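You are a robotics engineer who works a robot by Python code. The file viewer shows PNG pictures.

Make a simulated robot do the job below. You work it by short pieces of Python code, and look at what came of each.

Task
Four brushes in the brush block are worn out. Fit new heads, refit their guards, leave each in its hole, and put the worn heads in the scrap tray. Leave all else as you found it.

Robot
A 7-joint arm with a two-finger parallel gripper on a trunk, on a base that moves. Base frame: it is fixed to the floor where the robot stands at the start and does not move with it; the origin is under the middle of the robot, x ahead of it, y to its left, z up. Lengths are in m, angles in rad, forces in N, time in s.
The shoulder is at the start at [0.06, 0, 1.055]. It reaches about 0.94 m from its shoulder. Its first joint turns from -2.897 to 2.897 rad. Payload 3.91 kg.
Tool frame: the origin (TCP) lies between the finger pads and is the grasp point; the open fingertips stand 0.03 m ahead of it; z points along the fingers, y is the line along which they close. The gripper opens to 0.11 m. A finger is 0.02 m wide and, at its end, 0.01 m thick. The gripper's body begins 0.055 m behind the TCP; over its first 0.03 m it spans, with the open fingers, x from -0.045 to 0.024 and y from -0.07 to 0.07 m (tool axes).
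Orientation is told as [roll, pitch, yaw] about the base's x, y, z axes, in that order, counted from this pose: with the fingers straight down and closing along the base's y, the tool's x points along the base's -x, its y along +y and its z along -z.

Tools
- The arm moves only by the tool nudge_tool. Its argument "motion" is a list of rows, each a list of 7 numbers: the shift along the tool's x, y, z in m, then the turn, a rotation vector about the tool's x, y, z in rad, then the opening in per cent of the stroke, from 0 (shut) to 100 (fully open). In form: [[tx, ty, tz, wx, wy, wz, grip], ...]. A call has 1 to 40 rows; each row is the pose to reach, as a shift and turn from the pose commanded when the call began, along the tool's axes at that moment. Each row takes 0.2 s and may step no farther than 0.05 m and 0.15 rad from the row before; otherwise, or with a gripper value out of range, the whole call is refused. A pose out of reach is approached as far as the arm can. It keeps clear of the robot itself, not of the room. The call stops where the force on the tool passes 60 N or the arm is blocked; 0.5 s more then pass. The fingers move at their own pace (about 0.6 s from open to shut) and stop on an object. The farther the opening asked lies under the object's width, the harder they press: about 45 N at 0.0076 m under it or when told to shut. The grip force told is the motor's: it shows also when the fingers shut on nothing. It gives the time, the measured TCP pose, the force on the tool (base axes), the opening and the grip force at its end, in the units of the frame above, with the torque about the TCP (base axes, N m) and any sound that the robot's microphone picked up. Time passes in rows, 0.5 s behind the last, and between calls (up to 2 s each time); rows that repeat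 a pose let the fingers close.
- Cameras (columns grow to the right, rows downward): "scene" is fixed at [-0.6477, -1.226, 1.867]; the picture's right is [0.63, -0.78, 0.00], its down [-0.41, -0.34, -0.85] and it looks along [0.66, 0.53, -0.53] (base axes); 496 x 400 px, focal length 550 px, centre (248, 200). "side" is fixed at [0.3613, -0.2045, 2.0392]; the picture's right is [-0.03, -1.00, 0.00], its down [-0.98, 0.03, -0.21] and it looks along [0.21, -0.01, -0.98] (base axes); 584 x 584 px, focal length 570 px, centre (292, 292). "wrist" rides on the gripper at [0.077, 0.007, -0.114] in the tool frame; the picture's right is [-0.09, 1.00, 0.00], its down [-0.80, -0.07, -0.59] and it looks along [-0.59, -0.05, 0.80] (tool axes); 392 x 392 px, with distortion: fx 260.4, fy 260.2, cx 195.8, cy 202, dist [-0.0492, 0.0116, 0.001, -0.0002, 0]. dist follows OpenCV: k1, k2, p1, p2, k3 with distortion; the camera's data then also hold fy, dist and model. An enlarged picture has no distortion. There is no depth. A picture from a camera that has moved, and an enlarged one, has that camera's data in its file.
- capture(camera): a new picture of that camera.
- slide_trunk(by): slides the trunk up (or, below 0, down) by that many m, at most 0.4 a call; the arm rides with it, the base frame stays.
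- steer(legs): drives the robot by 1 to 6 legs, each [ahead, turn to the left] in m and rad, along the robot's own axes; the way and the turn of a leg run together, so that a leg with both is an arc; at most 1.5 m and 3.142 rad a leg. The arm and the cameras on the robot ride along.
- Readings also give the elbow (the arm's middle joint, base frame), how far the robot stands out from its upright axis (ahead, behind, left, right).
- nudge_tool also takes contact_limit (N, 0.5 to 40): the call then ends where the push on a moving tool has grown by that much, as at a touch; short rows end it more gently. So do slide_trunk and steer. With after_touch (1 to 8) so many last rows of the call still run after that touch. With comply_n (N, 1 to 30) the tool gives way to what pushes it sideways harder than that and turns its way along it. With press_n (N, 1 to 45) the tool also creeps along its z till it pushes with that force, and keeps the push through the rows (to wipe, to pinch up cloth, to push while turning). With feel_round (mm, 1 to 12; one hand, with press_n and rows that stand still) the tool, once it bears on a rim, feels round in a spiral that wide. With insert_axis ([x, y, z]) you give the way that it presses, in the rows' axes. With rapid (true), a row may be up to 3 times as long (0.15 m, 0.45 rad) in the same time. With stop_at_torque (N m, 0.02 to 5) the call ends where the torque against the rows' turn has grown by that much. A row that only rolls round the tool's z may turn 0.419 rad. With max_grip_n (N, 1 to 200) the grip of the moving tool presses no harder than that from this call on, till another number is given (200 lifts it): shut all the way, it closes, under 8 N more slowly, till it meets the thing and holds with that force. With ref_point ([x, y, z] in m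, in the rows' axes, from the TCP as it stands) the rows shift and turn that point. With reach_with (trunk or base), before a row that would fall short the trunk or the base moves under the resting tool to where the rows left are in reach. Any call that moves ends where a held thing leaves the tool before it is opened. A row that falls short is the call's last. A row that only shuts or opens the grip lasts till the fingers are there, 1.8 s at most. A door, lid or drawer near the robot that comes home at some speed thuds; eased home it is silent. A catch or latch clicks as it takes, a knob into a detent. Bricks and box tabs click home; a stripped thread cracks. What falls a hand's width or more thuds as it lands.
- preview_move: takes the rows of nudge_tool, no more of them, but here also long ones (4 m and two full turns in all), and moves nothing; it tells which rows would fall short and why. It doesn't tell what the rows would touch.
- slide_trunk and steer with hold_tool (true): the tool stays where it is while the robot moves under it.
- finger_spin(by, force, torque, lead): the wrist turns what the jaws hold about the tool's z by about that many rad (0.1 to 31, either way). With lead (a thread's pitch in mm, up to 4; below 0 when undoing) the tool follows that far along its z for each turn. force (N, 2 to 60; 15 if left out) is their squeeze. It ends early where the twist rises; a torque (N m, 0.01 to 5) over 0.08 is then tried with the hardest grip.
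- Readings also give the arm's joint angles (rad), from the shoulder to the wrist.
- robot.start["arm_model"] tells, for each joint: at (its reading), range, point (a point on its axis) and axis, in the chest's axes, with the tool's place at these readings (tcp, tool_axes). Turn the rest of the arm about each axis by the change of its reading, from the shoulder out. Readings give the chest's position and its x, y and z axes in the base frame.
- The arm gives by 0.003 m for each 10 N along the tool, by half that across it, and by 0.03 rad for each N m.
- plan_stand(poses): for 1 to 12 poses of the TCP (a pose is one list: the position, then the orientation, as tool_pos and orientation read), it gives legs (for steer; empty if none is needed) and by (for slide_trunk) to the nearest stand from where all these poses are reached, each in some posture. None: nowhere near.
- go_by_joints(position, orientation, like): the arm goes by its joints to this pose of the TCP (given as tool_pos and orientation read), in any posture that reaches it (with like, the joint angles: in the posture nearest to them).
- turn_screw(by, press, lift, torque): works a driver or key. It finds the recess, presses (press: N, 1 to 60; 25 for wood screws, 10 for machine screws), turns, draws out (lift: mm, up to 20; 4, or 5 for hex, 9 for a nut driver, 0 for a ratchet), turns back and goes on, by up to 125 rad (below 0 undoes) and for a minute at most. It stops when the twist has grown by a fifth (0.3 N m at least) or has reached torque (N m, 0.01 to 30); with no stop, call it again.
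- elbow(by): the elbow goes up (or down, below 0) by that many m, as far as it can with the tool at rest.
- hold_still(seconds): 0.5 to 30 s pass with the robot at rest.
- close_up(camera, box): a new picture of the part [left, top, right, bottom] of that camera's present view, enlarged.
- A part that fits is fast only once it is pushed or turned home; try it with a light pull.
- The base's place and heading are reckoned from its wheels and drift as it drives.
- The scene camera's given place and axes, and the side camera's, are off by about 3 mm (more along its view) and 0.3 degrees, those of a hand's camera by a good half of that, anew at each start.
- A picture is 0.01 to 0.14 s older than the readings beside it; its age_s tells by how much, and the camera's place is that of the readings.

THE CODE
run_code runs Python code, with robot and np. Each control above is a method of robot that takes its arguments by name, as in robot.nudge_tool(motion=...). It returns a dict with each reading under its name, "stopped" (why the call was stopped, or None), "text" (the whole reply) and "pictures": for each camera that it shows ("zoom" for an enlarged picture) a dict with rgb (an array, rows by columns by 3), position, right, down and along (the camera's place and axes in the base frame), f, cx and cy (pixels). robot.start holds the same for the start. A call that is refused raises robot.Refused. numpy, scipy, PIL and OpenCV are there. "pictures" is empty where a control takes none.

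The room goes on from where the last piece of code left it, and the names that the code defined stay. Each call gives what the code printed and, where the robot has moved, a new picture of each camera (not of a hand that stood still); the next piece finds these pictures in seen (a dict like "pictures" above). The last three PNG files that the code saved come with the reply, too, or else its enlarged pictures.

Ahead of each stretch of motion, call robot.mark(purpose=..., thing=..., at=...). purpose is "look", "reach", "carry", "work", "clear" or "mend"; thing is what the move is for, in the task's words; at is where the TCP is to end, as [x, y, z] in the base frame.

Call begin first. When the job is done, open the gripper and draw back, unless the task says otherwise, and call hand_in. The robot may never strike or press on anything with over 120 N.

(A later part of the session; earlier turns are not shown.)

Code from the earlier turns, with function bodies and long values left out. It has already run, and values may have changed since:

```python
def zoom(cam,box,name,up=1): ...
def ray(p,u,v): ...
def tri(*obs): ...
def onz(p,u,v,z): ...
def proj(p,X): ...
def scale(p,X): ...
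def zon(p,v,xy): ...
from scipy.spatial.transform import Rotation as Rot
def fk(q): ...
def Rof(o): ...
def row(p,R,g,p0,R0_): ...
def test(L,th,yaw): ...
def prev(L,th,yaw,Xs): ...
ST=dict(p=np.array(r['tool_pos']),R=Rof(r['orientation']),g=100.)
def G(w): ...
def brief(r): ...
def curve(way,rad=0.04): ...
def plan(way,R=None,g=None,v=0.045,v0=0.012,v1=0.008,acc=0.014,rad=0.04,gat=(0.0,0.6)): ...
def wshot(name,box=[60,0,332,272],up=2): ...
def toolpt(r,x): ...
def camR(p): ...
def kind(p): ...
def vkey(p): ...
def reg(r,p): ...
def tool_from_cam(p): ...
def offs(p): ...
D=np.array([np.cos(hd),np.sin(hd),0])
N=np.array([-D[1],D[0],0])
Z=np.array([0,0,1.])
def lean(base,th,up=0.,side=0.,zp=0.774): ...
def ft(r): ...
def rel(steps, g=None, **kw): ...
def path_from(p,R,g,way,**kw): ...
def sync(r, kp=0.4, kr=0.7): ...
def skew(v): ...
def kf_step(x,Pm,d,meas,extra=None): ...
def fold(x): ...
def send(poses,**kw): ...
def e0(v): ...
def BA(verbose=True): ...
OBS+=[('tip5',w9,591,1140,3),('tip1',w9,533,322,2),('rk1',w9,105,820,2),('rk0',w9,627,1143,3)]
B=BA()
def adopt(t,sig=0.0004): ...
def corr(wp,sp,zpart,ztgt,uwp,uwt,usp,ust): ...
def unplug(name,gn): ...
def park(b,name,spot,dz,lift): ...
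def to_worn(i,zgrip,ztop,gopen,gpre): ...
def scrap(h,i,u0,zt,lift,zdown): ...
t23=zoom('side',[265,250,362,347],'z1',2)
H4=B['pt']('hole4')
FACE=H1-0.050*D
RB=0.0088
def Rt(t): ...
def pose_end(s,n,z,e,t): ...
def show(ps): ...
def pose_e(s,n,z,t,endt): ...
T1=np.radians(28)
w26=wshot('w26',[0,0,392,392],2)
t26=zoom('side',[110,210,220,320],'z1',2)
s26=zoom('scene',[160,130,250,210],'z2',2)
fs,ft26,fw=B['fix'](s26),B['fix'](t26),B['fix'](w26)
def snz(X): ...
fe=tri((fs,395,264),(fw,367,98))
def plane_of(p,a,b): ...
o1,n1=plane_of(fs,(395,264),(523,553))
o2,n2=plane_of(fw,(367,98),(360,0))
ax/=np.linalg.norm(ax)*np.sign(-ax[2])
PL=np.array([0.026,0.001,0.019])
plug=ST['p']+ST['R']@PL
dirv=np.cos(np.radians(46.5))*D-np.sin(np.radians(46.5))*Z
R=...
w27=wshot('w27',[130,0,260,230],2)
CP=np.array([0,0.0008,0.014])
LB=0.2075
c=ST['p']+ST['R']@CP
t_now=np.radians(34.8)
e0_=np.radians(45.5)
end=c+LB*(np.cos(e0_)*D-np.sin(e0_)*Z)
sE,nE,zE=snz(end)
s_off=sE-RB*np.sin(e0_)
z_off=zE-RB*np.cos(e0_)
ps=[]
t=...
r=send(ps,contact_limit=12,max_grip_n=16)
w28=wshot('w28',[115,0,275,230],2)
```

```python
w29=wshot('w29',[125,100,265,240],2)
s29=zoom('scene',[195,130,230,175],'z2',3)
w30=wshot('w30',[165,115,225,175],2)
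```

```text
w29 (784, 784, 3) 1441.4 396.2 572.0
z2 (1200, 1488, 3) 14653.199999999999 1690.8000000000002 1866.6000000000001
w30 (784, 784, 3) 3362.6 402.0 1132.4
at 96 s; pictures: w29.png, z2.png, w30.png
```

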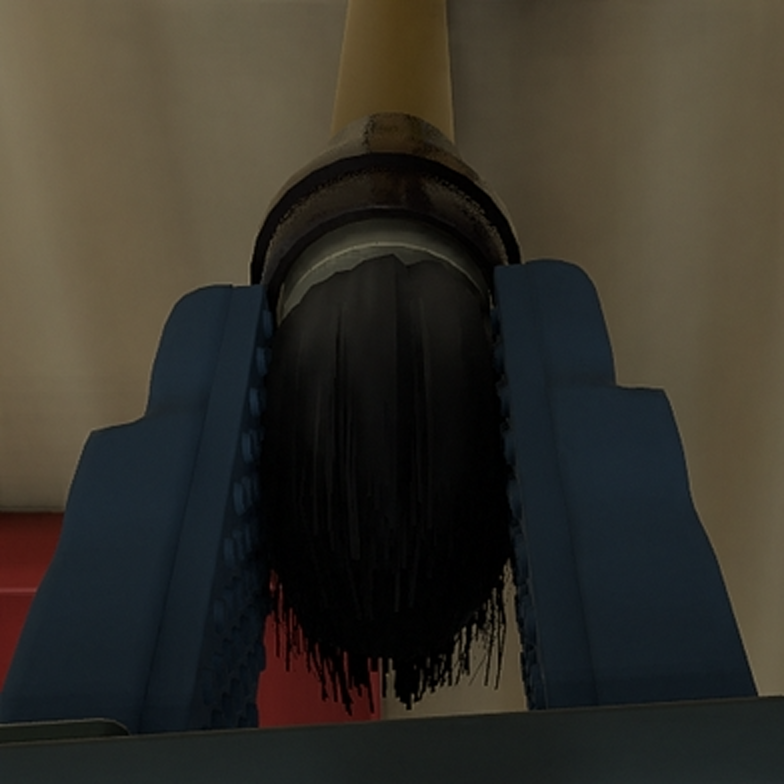

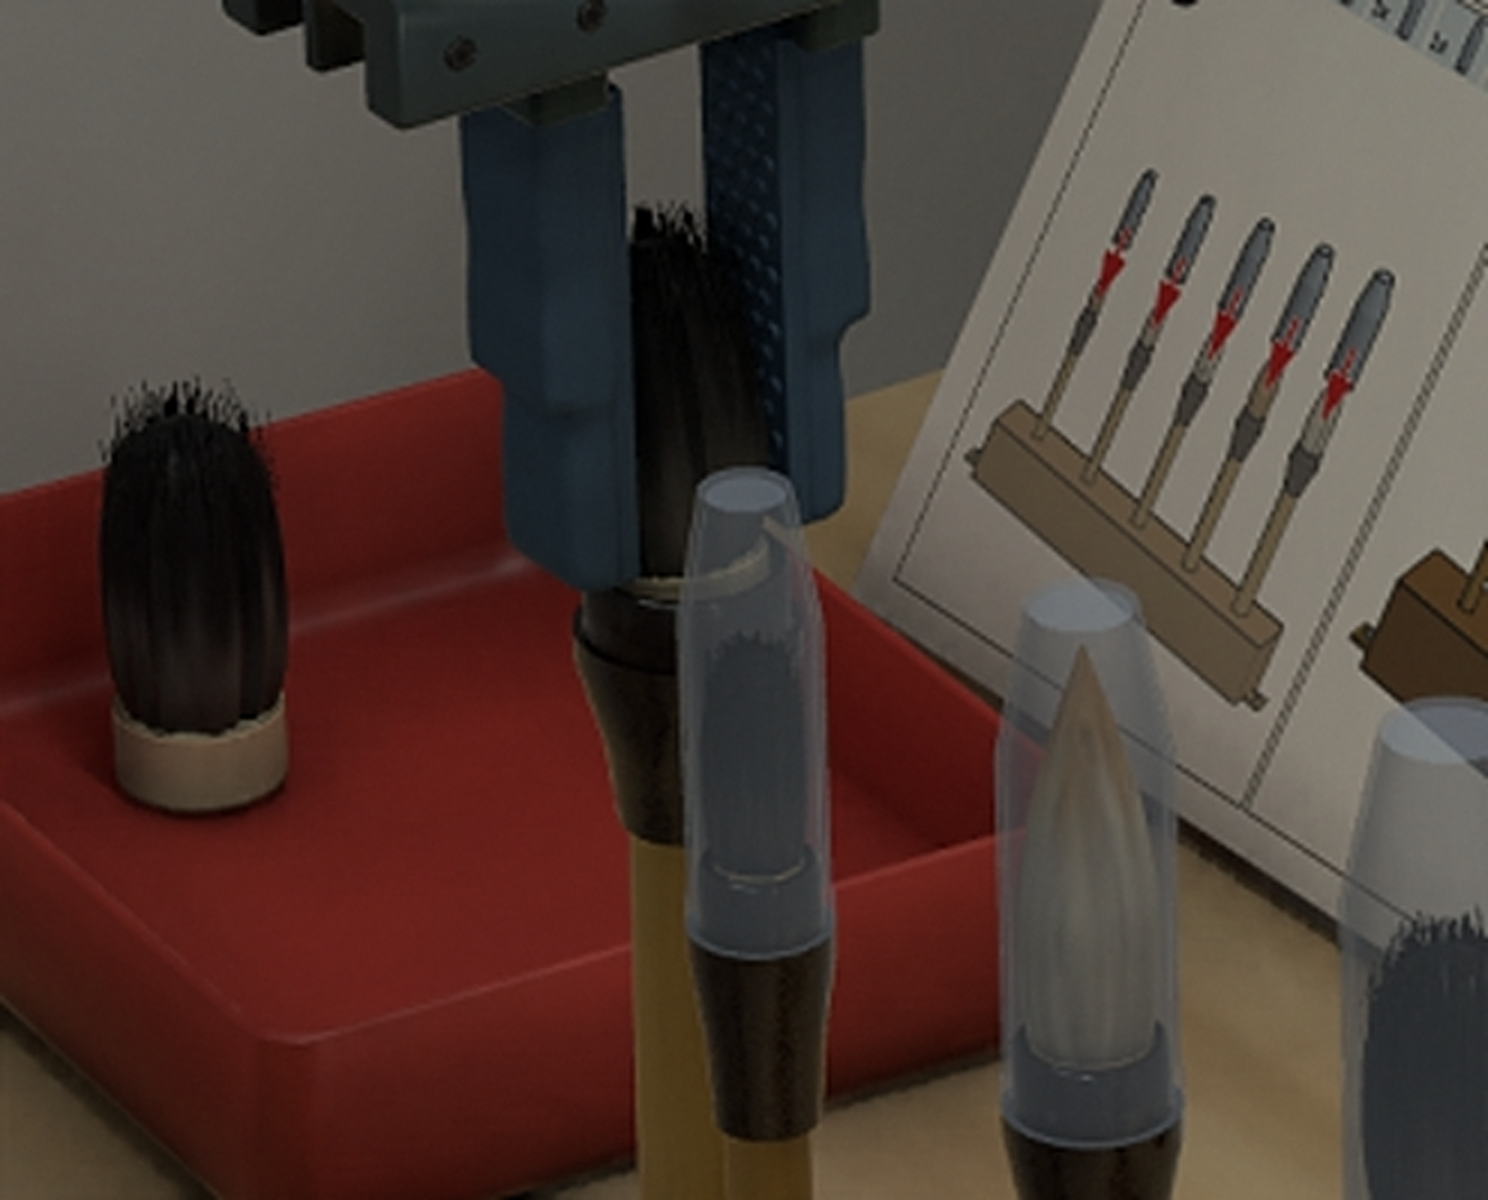

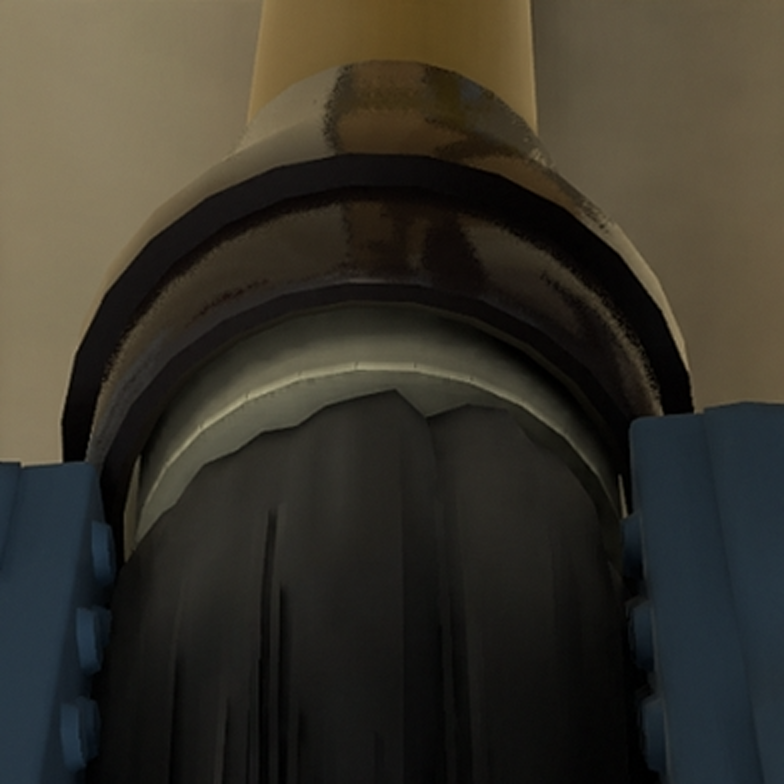

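```python
PL=np.array([0.0016,0.0,0.041]);plug=ST['p']+ST['R']@PL
ps=[]
for a,dz in [(-3,0.0005),(-6,0.001),(-8.5,0.0016),(-8.5,0.0028),(-8.5,0.004)]:
    R=Rt(np.radians(a));ps.append((plug-dz*Z-R@PL,R,0.))
r=send(ps,contact_limit=8,max_grip_n=30)
w31=wshot('w31',[125,100,265,240],2);reg(r,w31)
s31=zoom('scene',[160,115,260,205],'z2',2)
```

```text
t 98.0 pos [0.6784, 0.0454, 0.9654] ori [-0.002, 0.136, 1.332] F [0.3, 1.6, 2.0] T [0.24, 0.0, 0.04] w 0.0231 gf 26.5 stop stopped in row 5: the force on the tool changed by as much as was asked; the commanded pose now lies on the row's line, as far along as the tool got
    joint angles: [-0.471, 0.501, 0.593, 1.902, -0.469, 0.956, -0.599]
    elbow: [0.4539, -0.0965, 1.3745]
    joints allow a turn about the tool's z of: [4.887, -2.967]
    stopped in row 5: the force on the tool changed by as much as was asked; the commanded pose now lies on the row's line, as far along as the tool got
    err [ 1.0171  0.808   2.0226 11.2892 -4.7065  0.2779] belief [0.6774 0.0446 0.9634]
w31 (784, 784, 3) 1441.4 396.2 572.0
z2 (800, 992, 3) 4884.4 833.8 755.6
at 98 s; pictures: scene, wrist, side, w31.png, z2.png
```

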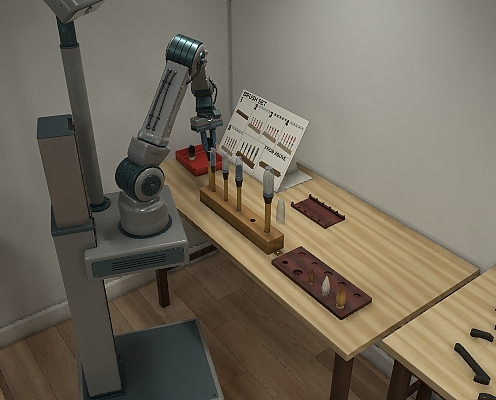

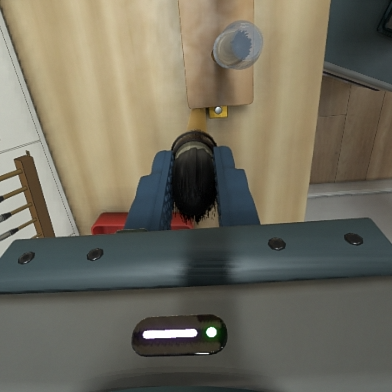

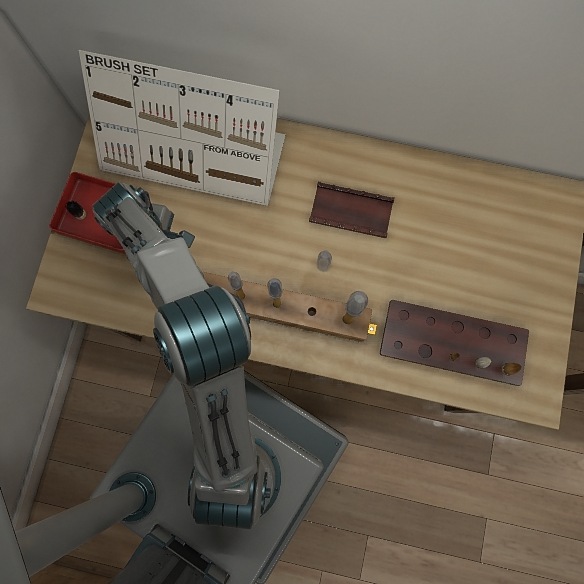

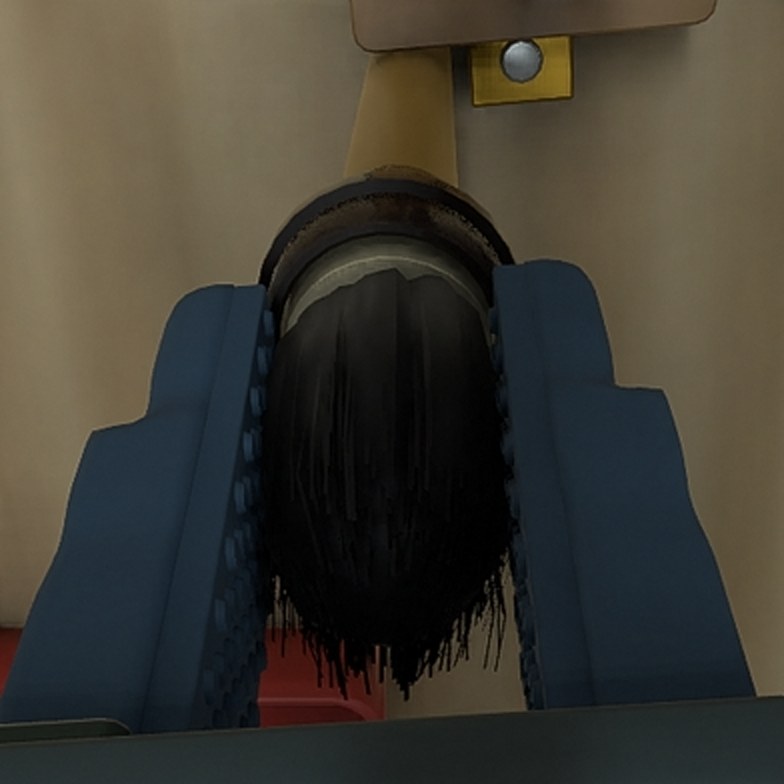

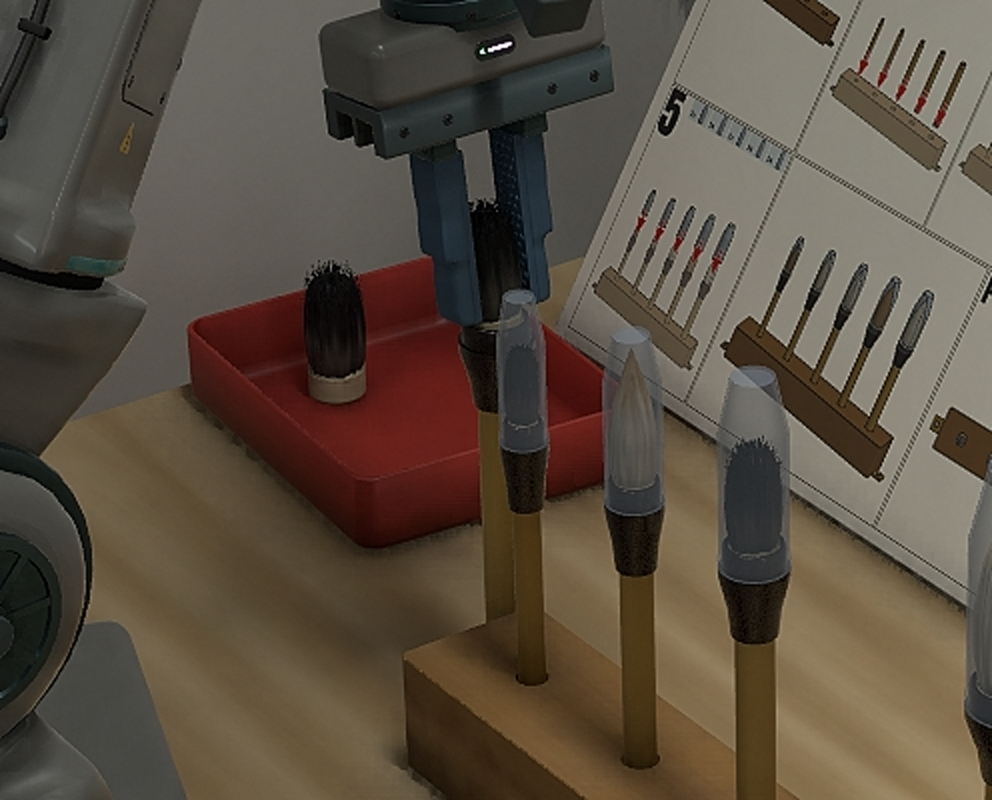

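```python
plug=np.array(r['tool_pos'])+Rof(r['orientation'])@PL
plug=(plug+ST['p']+ST['R']@PL)/2+0.001*D
ps=[]
for a,dz in [(-5.5,0.0),(-2,0.0005),(1.5,0.001),(4.5,0.0017),(4.5,0.003),(4.5,0.0042)]:
    R=Rt(np.radians(a));ps.append((plug-dz*Z-R@PL,R,0.))
r=send(ps,contact_limit=8)
w31=wshot('w31',[125,100,265,240],2);reg(r,w31)
s31=zoom('scene',[160,115,260,205],'z2',2)
```

```text
t 99.6 pos [0.6754, 0.0376, 0.9649] ori [0.0, -0.078, 1.332] F [0.0, 0.5, 6.2] T [0.01, 0.04, 0.04] w 0.0231 gf 25.8 stop None
    joint angles: [-0.283, 0.463, 0.686, 1.997, -0.323, 0.761, -0.773]
    elbow: [0.4369, -0.1248, 1.3832]
    joints allow a turn about the tool's z of: [5.061, -2.967]
    err [-0.1674  2.3402  4.072  -0.5342  0.0878 -0.0016] belief [0.6756 0.0353 0.9608]
w31 (784, 784, 3) 1441.4 396.2 572.0
z2 (800, 992, 3) 4884.4 833.8 755.6
at 100 s; pictures: scene, wrist, side, w31.png, z2.png
```

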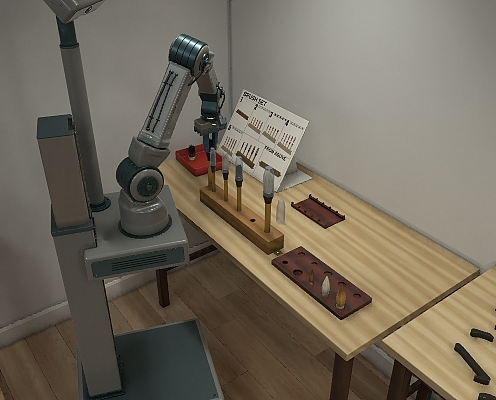

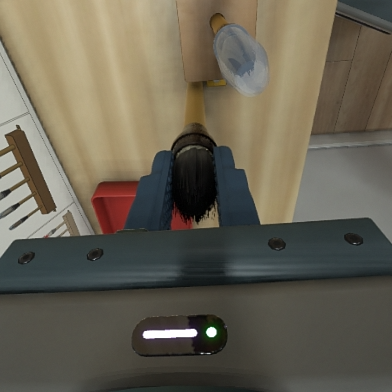

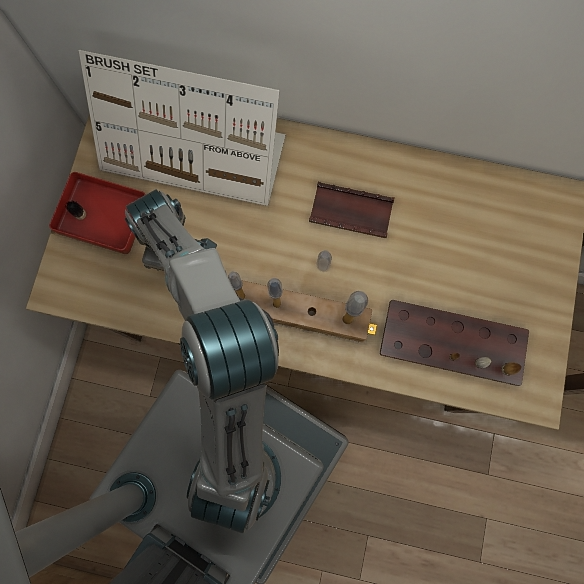

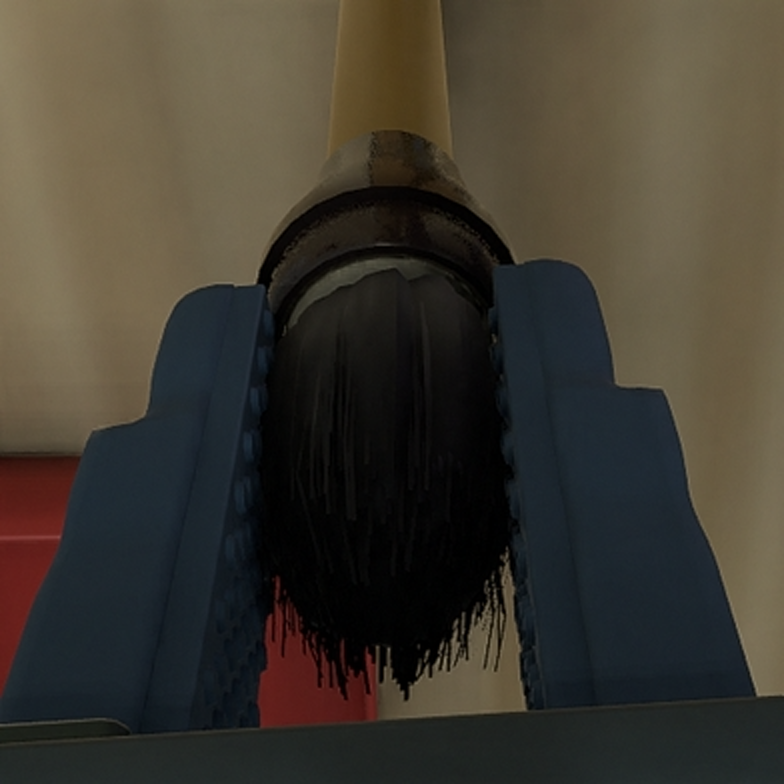

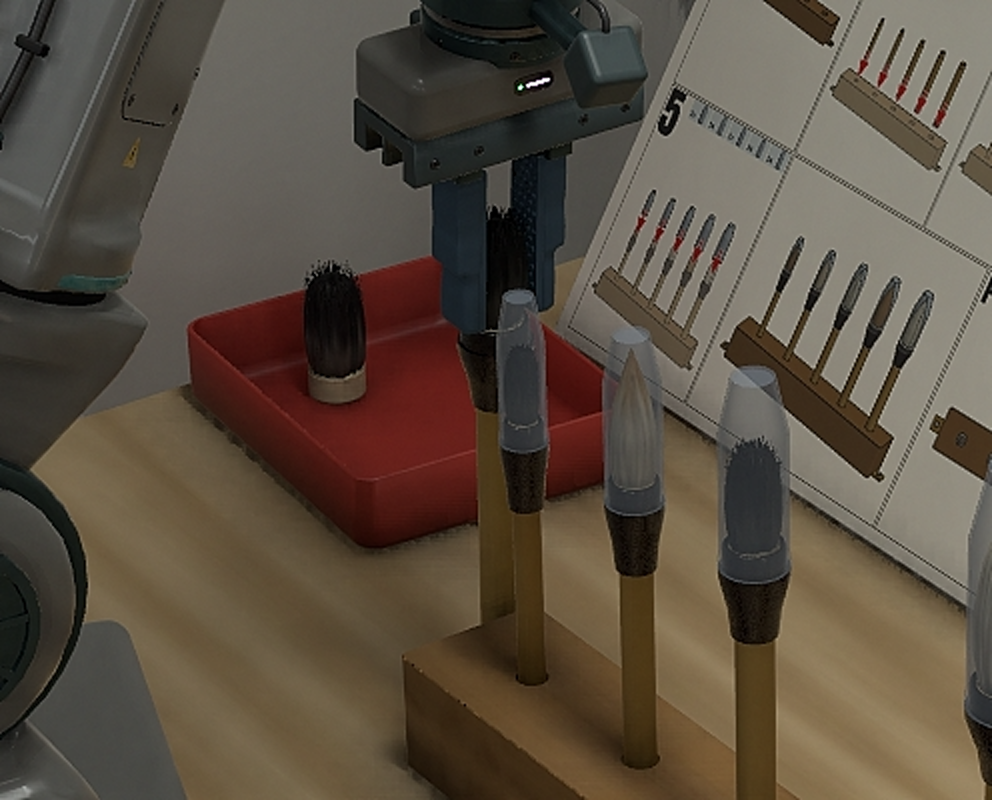

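```python
R45=Rt(np.radians(4.5))
q=ST['p'].copy();print(snz(q),snz(np.array(r['tool_pos'])))
hv=np.array([H4[0],H4[1],1.028])+0.003*D
zc=1.05
a=q-0.004*D+0.012*Z
b=np.r_[(FACE-0.014*D+0.062*N)[:2],zc]
c=np.r_[(H4+0.062*N)[:2],zc]
d=np.r_[hv[:2],zc]
robot.mark(purpose="mend",thing="brush 4 back into its hole",at=[hv[0],hv[1],0.975])
ps=plan([a,np.r_[a[:2],1.02],b,c,d,hv],R=R45,v=0.03,v0=0.005,v1=0.004,acc=0.008,rad=[0.005,0.02,0.025,0.035,0.015])
for p,_,_ in ps: print(np.array([(p-H4)@D,(p-H4)@N,p[2]]))
r=send(ps)
w32=wshot('w32',[140,30,250,190],3);reg(r,w32)
s32=zoom('scene',[215,170,297,236],'z2',3)
```

```text
[0.0053 0.026  0.9608] [0.0076 0.0253 0.9649]
[-0.2969  0.0262  0.9653]
[-0.2994  0.0262  0.9773]
[-0.2994  0.0262  0.9971]
[-0.3003  0.0329  1.0232]
[-0.3007  0.0532  1.0425]
[-0.2772  0.0623  1.05  ]
[-0.2489  0.0622  1.05  ]
[-0.2205  0.0622  1.05  ]
[-0.1922  0.0622  1.05  ]
[-0.1639  0.0621  1.05  ]
[-0.1355  0.0621  1.05  ]
[-0.1072  0.0621  1.05  ]
[-0.0788  0.0621  1.05  ]
[-0.0505  0.062   1.05  ]
[-0.0222  0.0607  1.05  ]
[-0.0011  0.0438  1.05  ]
[0.0021 0.0177 1.05  ]
[0.0029 0.0015 1.0429]
[0.003  0.     1.0318]
[0.003 0.    1.028]
t 104.0 pos [0.5788, -0.2478, 1.0295] ori [0.002, -0.075, 1.332] F [-0.4, -0.3, -0.6] T [-0.03, -0.03, 0.05] w 0.0231 gf 26.4 stop None
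    joint angles: [0.464, 0.145, 0.623, 2.143, -0.012, 0.897, -1.754]
    elbow: [0.3028, -0.1523, 1.4288]
    joints allow a turn about the tool's z of: [4.887, -2.443]
    err [-0.8329  0.7144  1.5    -2.9774  2.7349  0.1518] belief [ 0.5792 -0.2479  1.0294]
w32 (1176, 1176, 3) 1863.8999999999999 593.0999999999999 1261.8000000000002
z2 (1200, 1488, 3) 9971.400000000001 598.8 545.7
at 104 s; pictures: scene, wrist, side, w32.png, z2.png
```

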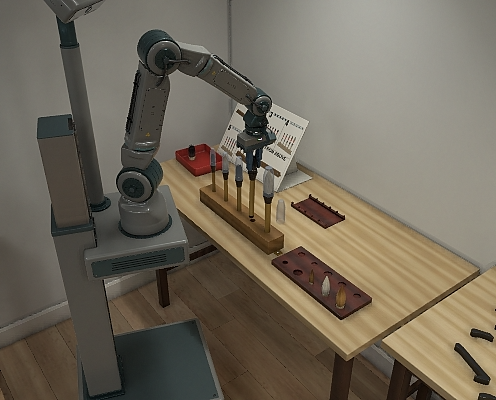

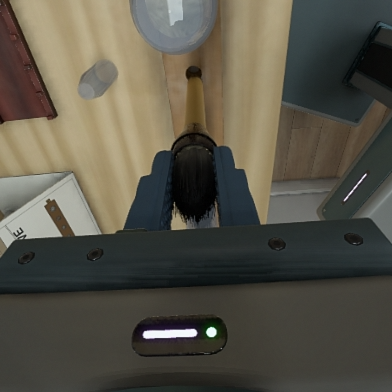

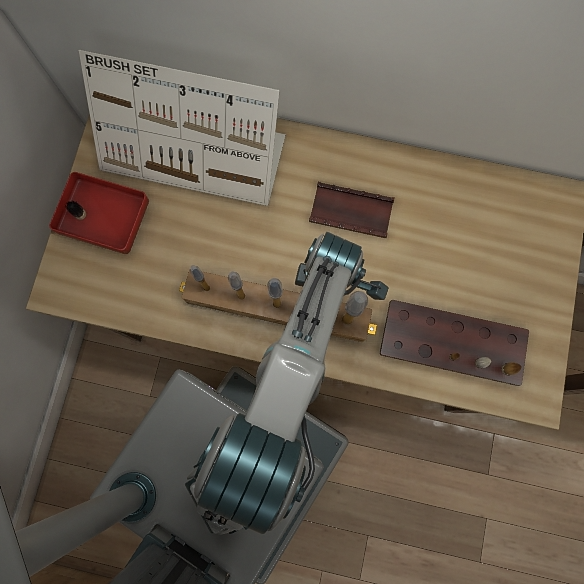

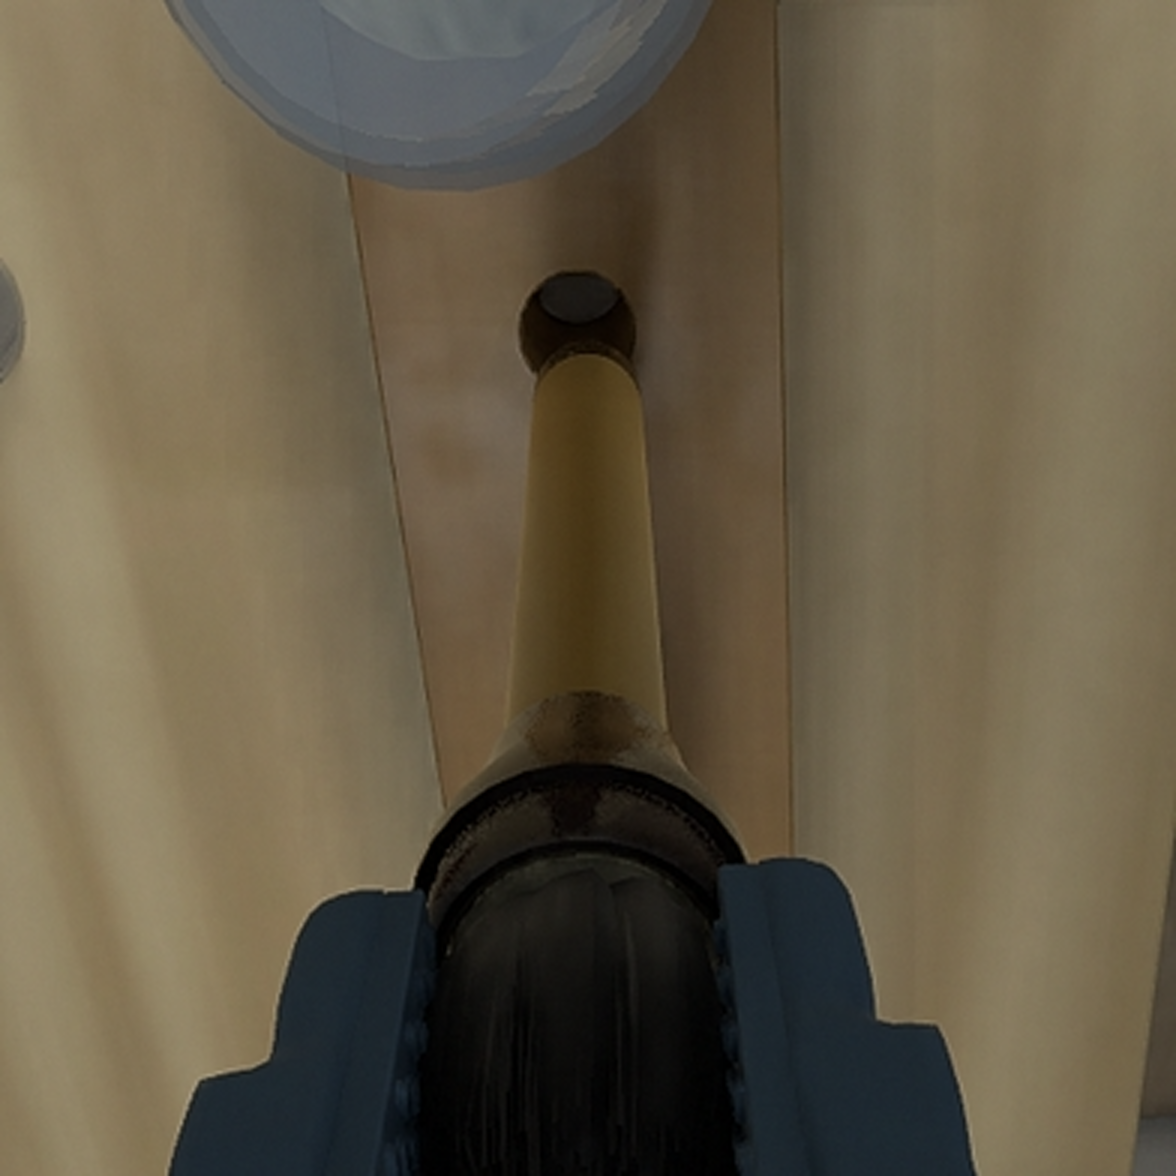

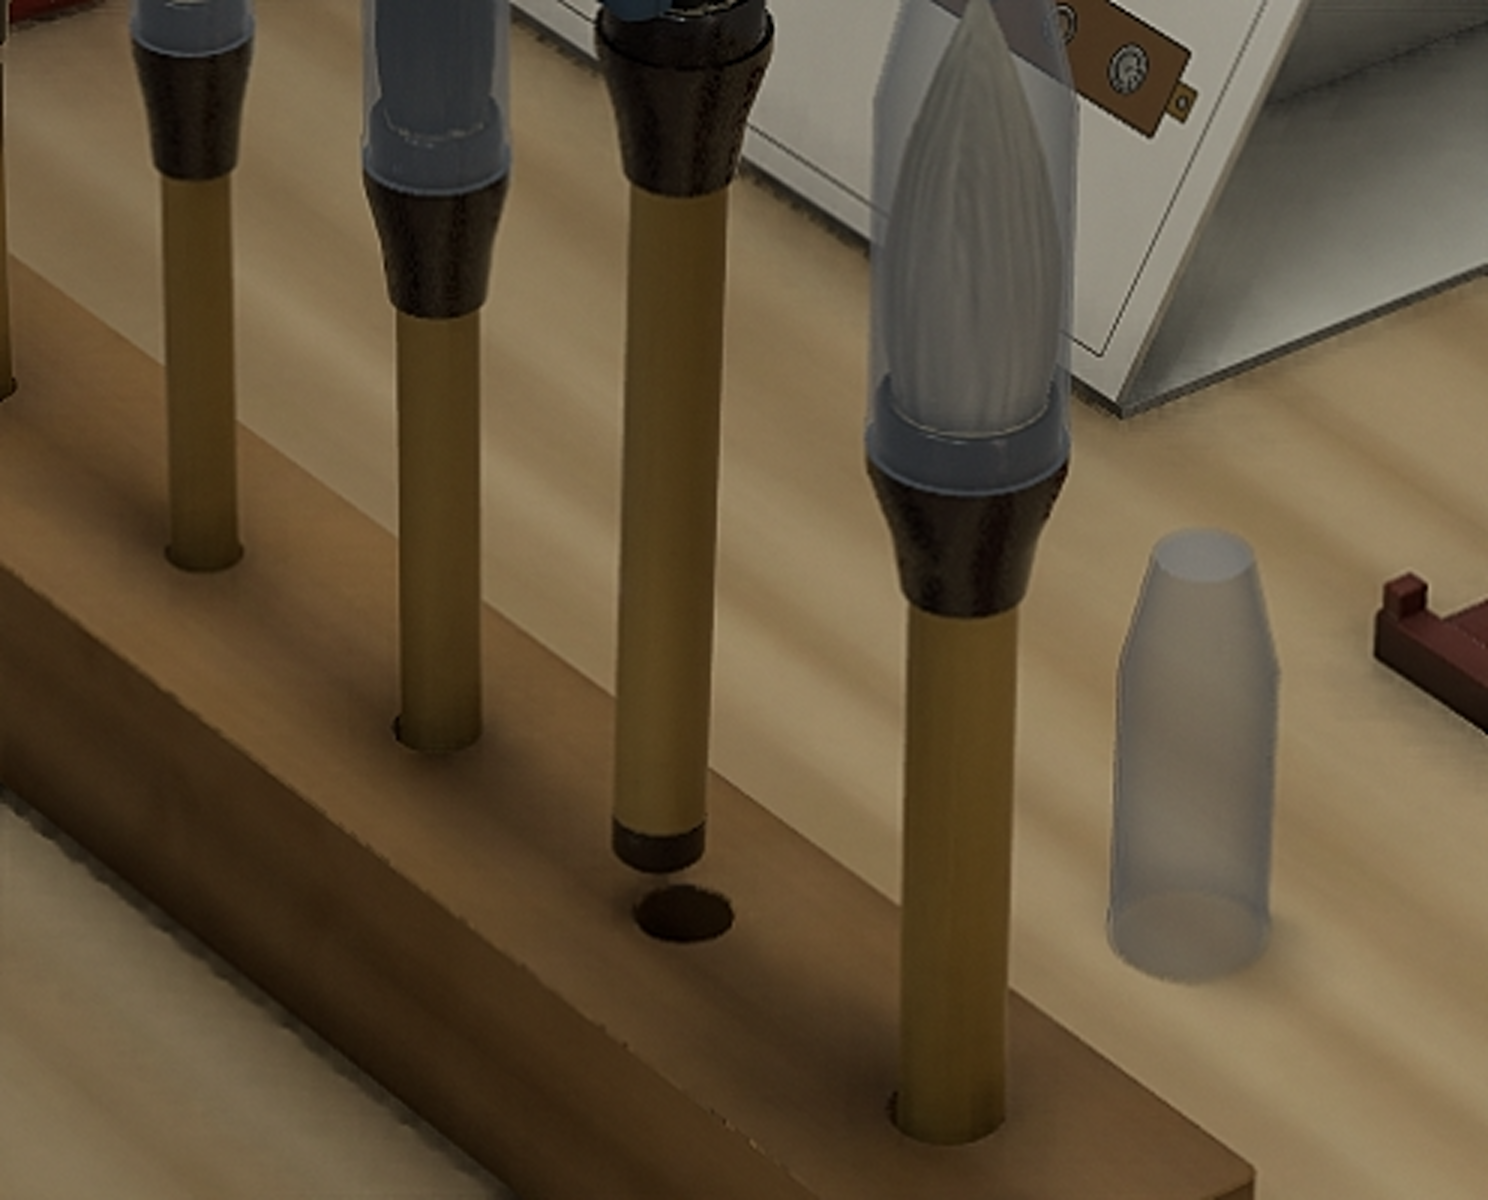

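```python
OBS+=[('hole4',w32,577.5,328,2),('hole4',s32,684,913,2),('hole4',t23,566,740,1.5)]
B=BA(False);H4=B['pt']('hole4')
fs,fw=B['fix'](s32),B['fix'](w32);t,R=B['tool'](w32);print('tool',t,ST['p'],H4)
en=tri((fs,658,846),(fw,588,396));print(en,(en[0]-H4)@D,(en[0]-H4)@N)
fe=tri((fs,679,168),(fw,586,775));print(fe,(fe[0]-H4)@D,(fe[0]-H4)@N)
dc=corr(w32,s32,0.804,0.7946,588,577.5,658,684)
dc2=corr(w32,s32,0.952,0.7946,586,577.5,679,684)
```

```text
fres 3 [ 0.3908 -8.0383]
tool [ 0.5796 -0.2477  1.0301] [ 0.5792 -0.2479  1.0294] [ 0.5801 -0.2458  0.7948]
(array([ 0.5809, -0.2384,  0.8069]), [0.0003, 0.0003]) -0.007311163625399029 -0.0009533035556965448
(array([ 0.5798, -0.2438,  0.9577]), [0.0002, 0.0002]) -0.0018585048735785589 -0.0007518226070365251
corr N,D mm [1.1175 6.7883] raw [-1.7278  4.982 ]
corr N,D mm [0.5032 2.5924] raw [-0.7359  1.9636]
at 104 s; pictures: none, as the robot has not moved
```

```python
endt=ST['R'].T@(en[0]-t);endb=ST['p']+ST['R']@endt
R2=Rt(np.radians(2.65));tg=endb+0.007*D+0.00105*N-0.008*Z
ps=[]
for k in (0.4,0.8,1.0):
    R=Rt(np.radians(4.5-1.85*k));ps.append((endb+(tg-endb)*np.array([k,k,k*k])-R@endt,R,0.))
r=send(ps)
w33=wshot('w33',[160,45,230,115],2);reg(r,w33)
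s33=zoom('scene',[215,170,297,236],'z2',3)
```

```text
t 105.0 pos [0.5816, -0.2487, 1.0226] ori [0.001, -0.044, 1.332] F [0.7, -0.5, -0.6] T [0.0, 0.02, -0.02] w 0.0231 gf 26.0 stop None
    joint angles: [0.442, 0.157, 0.62, 2.154, -0.061, 0.869, -1.705]
    elbow: [0.3081, -0.1586, 1.4265]
    joints allow a turn about the tool's z of: [4.712, -2.443]
    err [ 1.3324 -0.7067  1.0535 -1.9568  1.4796  0.0446] belief [ 0.5808 -0.2483  1.0221]
w33 (784, 784, 3) 2810.2 400.8 1729.4
z2 (1200, 1488, 3) 9971.400000000001 598.8 545.7
at 105 s; pictures: scene, wrist, side, w33.png, z2.png
```

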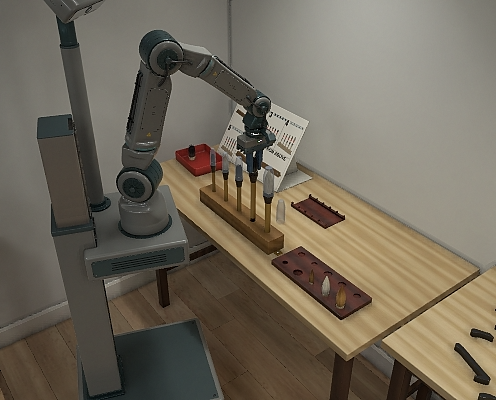

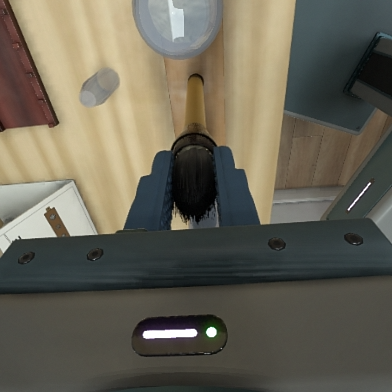

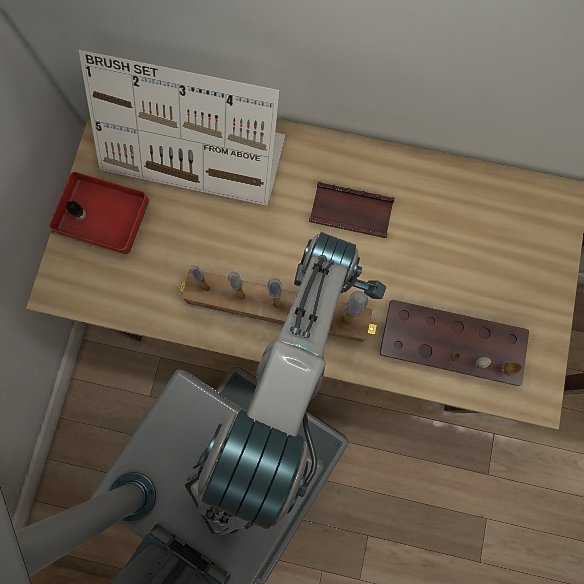

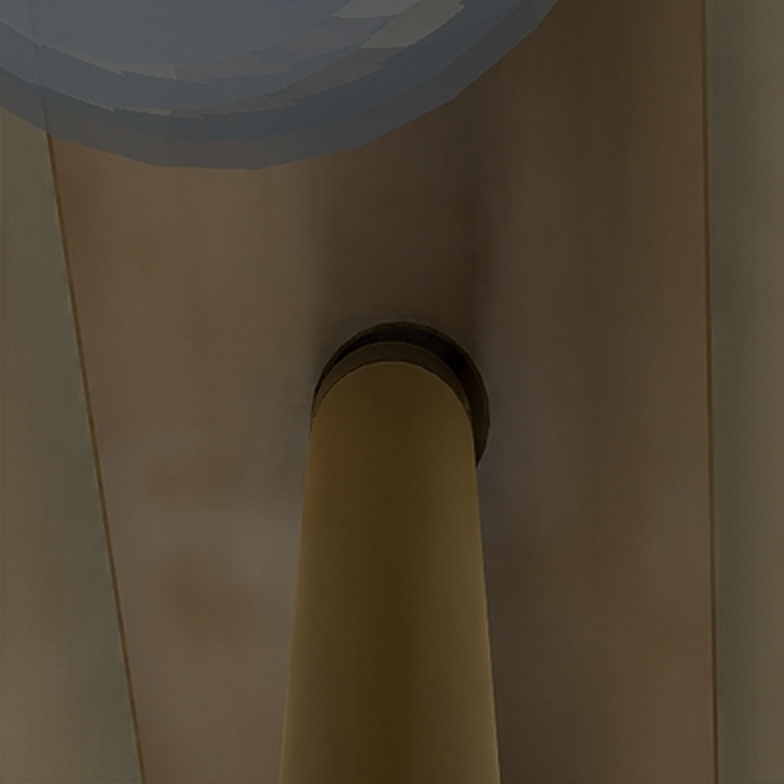

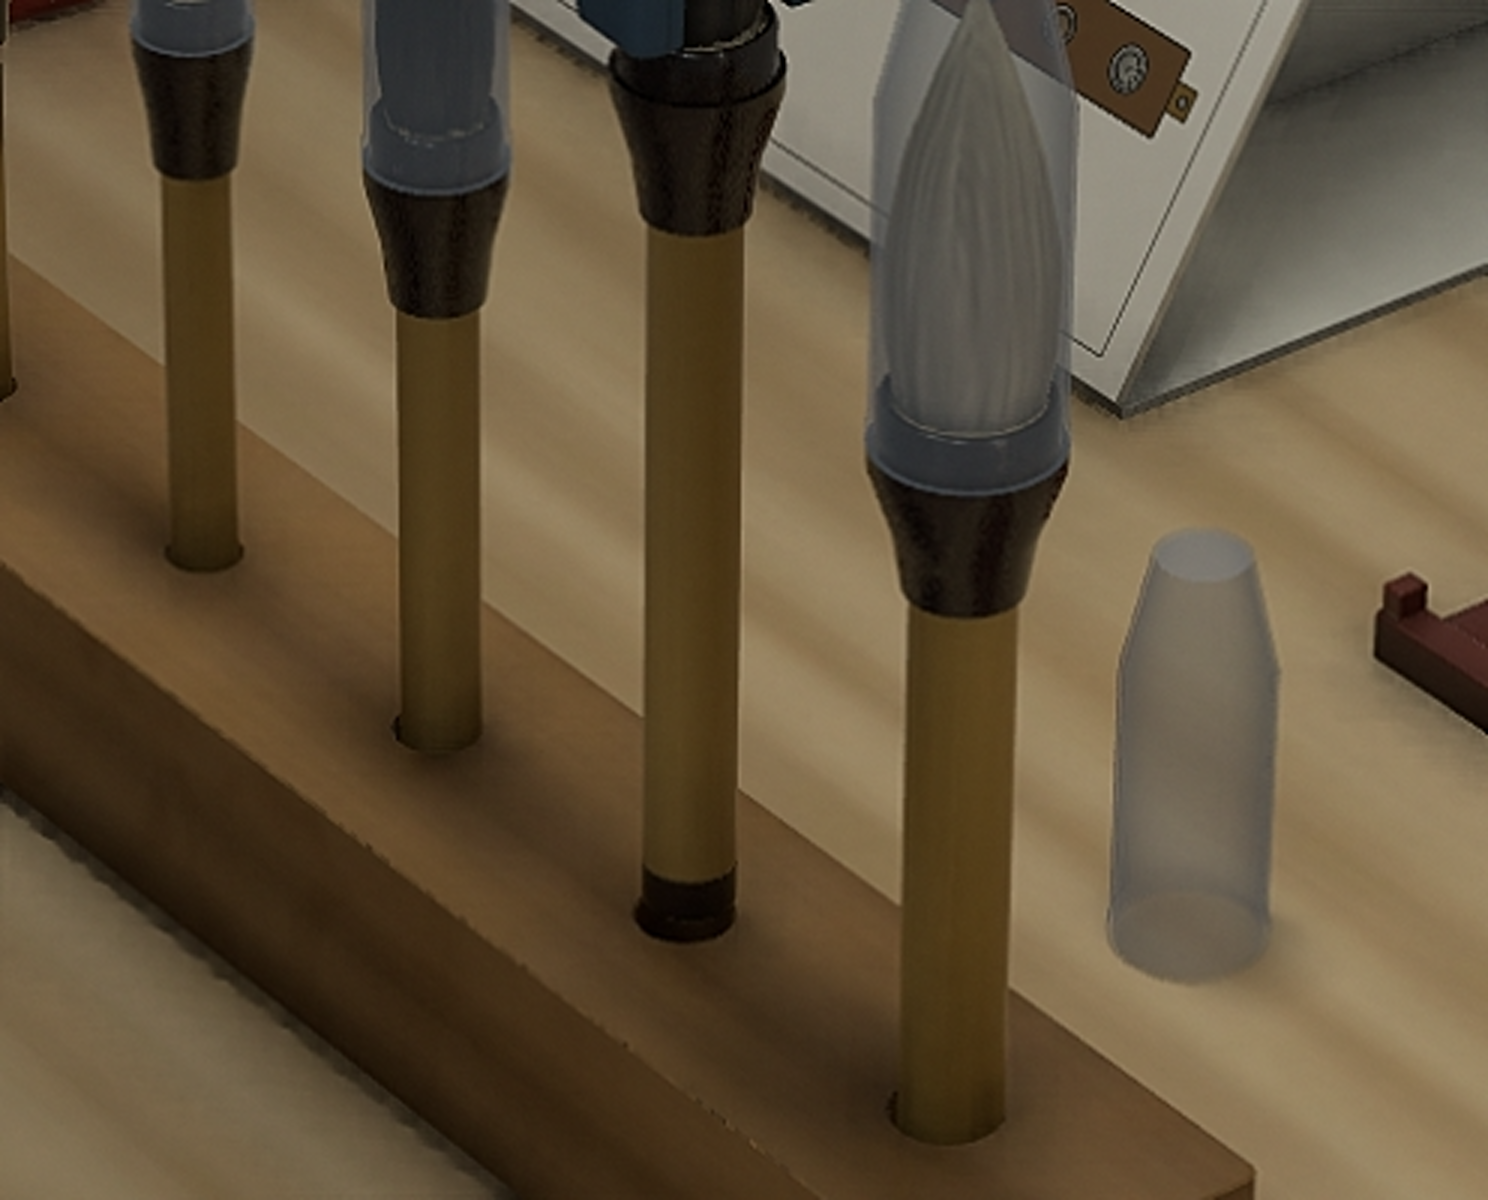

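```python
dc=corr(w33,s33,0.799,0.7946,392,400.5,689,684.5)
q=ST['p']+dc
r=send([(np.array([q[0],q[1],z]),R2,0.) for z in (1.020,1.015,1.005,0.995,0.985,0.978,0.974,0.971,0.968)],contact_limit=5)
w34=wshot('w34',[125,60,265,240],2);reg(r,w34)
s34=zoom('scene',[215,160,297,226],'z2',2)
```

```text
corr N,D mm [-0.9532 -0.1043] raw [ 0.9585 -0.8232]
t 107.9 pos [0.5803, -0.2471, 0.9747] ori [-0.001, -0.044, 1.331] F [-0.6, -0.6, 1.3] T [0.03, -0.02, 0.03] w 0.0231 gf 26.4 stop stopped in row 9: the force on the tool changed by as much as was asked; the commanded pose now lies on the row's line, as far along as the tool got
    joint angles: [0.398, 0.25, 0.59, 2.217, -0.143, 0.73, -1.63]
    elbow: [0.3276, -0.183, 1.4151]
    joints allow a turn about the tool's z of: [4.887, -2.269]
    stopped in row 9: the force on the tool changed by as much as was asked; the commanded pose now lies on the row's line, as far along as the tool got
    err [ 0.444   0.8726  0.     -2.4296 -0.4604 -1.0456] belief [ 0.58   -0.2477  0.9747]
w34 (784, 784, 3) 1115.4 395.4 620.4
z2 (800, 992, 3) 6647.6 399.2 484.6
at 108 s; pictures: scene, wrist, side, w34.png, z2.png
```

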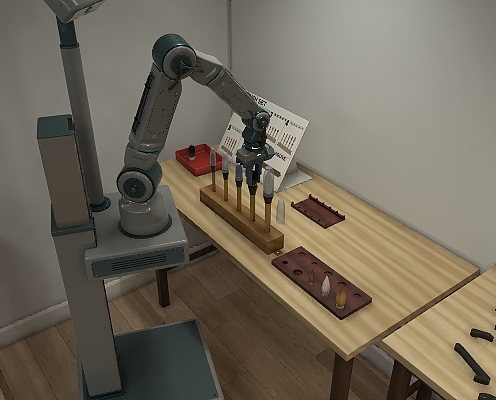

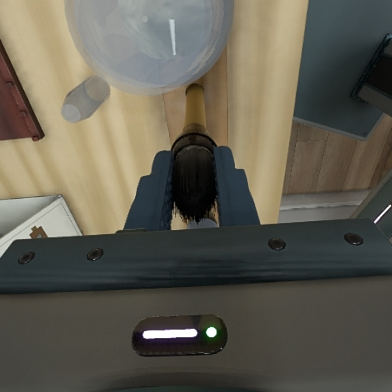

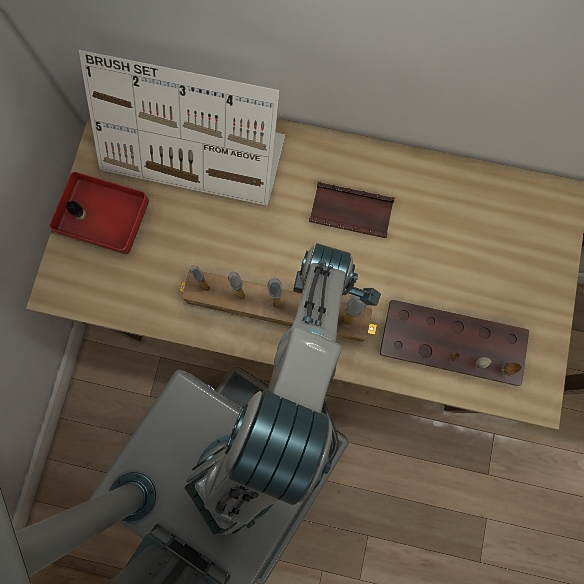

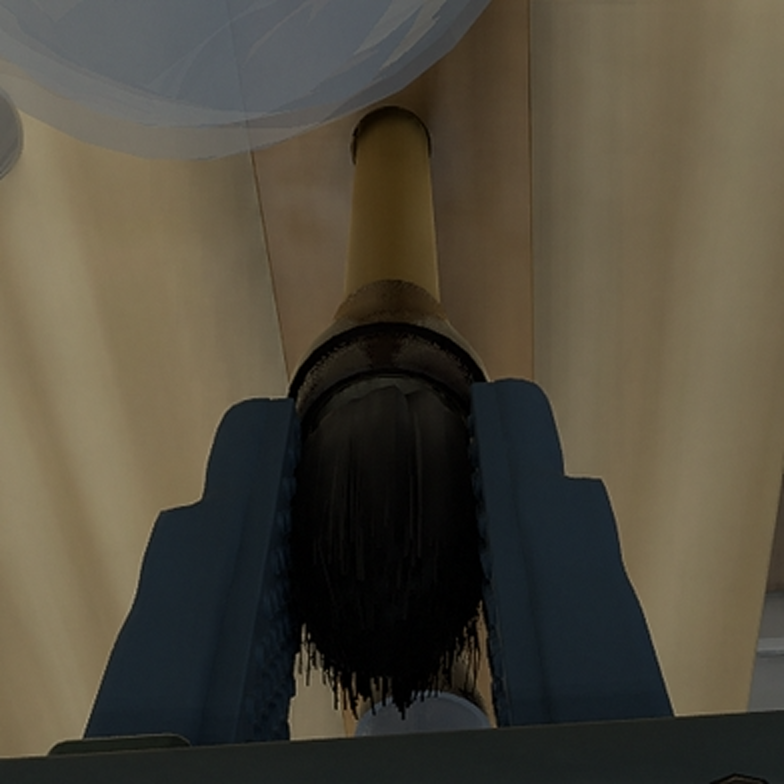

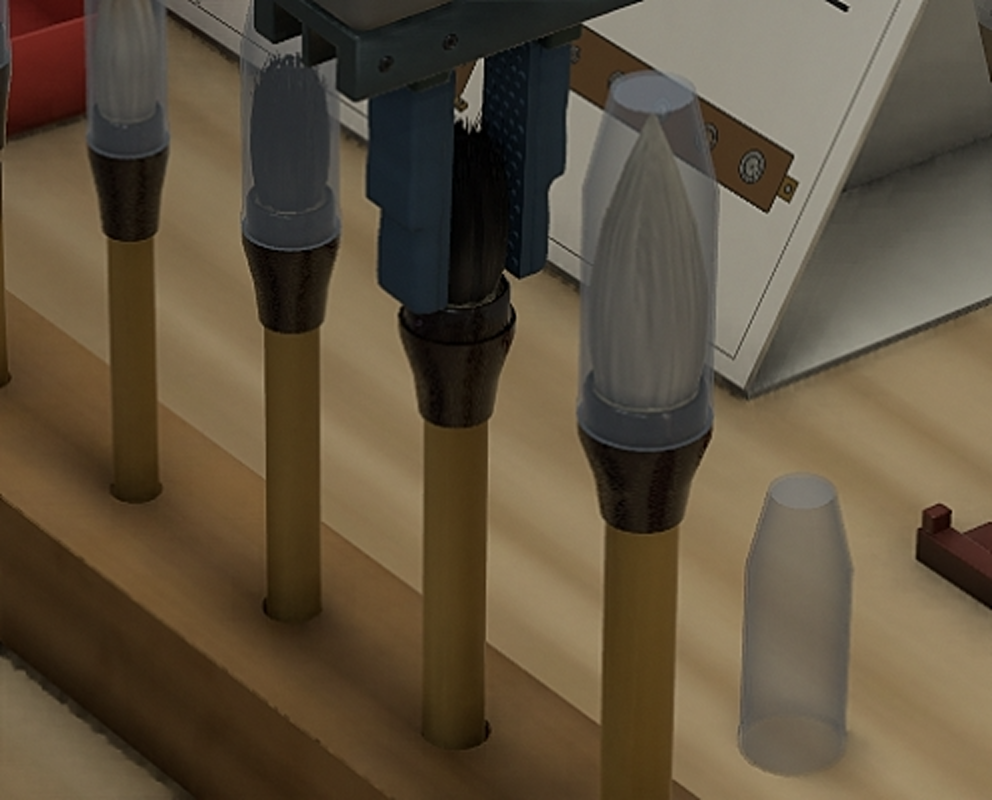

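```python
RB_=R2
def lean(base,th,up=0.,side=0.,zp=0.772,Rb=None):
    Q=Rot.from_rotvec(th*np.cross(Z,N)).as_matrix();c=np.array([base[0],base[1],zp])
    return c+Q@(np.array(base)-c+Z*up+N*side),Q@(RB_ if Rb is None else Rb)
seq=[(0.02,0.0004,0),(0.04,0.0008,0),(0.052,0.001,0.0003),(0.052,0.0025,0.001),(0.052,0.0045,0.0014),(0.052,0.007,0.0017),(0.052,0.009,0.0018)]
h4=ST['p'].copy()+0.0005*N
robot.mark(purpose="work",thing="worn head of brush 4",at=list(lean(h4,*seq[-1])[0]))
r=send([lean(h4,t,u,s)+(0.,) for t,u,s in seq],contact_limit=22);ft(r)
s35=zoom('scene',[215,150,297,216],'z3',2)
```

```text
t 109.8 pos [0.5913, -0.2501, 0.9825] ori [0.062, -0.044, 1.327] F [-2.7, 0.6, -2.4] T [0.04, 0.13, -0.02] w 0.0231 gf 26.1 stop None
    joint angles: [0.368, 0.29, 0.581, 2.133, -0.166, 0.838, -1.6]
    elbow: [0.3394, -0.1914, 1.4111]
    joints allow a turn about the tool's z of: [4.887, -2.269]
    err [-1.6196  0.7112 -0.8204  0.2816 10.1393 -2.1474] belief [ 0.5929 -0.2508  0.9833]
F(N,D,Z) -2.7653318524024906 0.054219425376987984 -2.4 T about lean axis 0.1357681081584632 tilt 0.0617168734673483
z3 (800, 992, 3) 6647.6 399.2 605.6
at 110 s; pictures: scene, wrist, side, z3.png
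```

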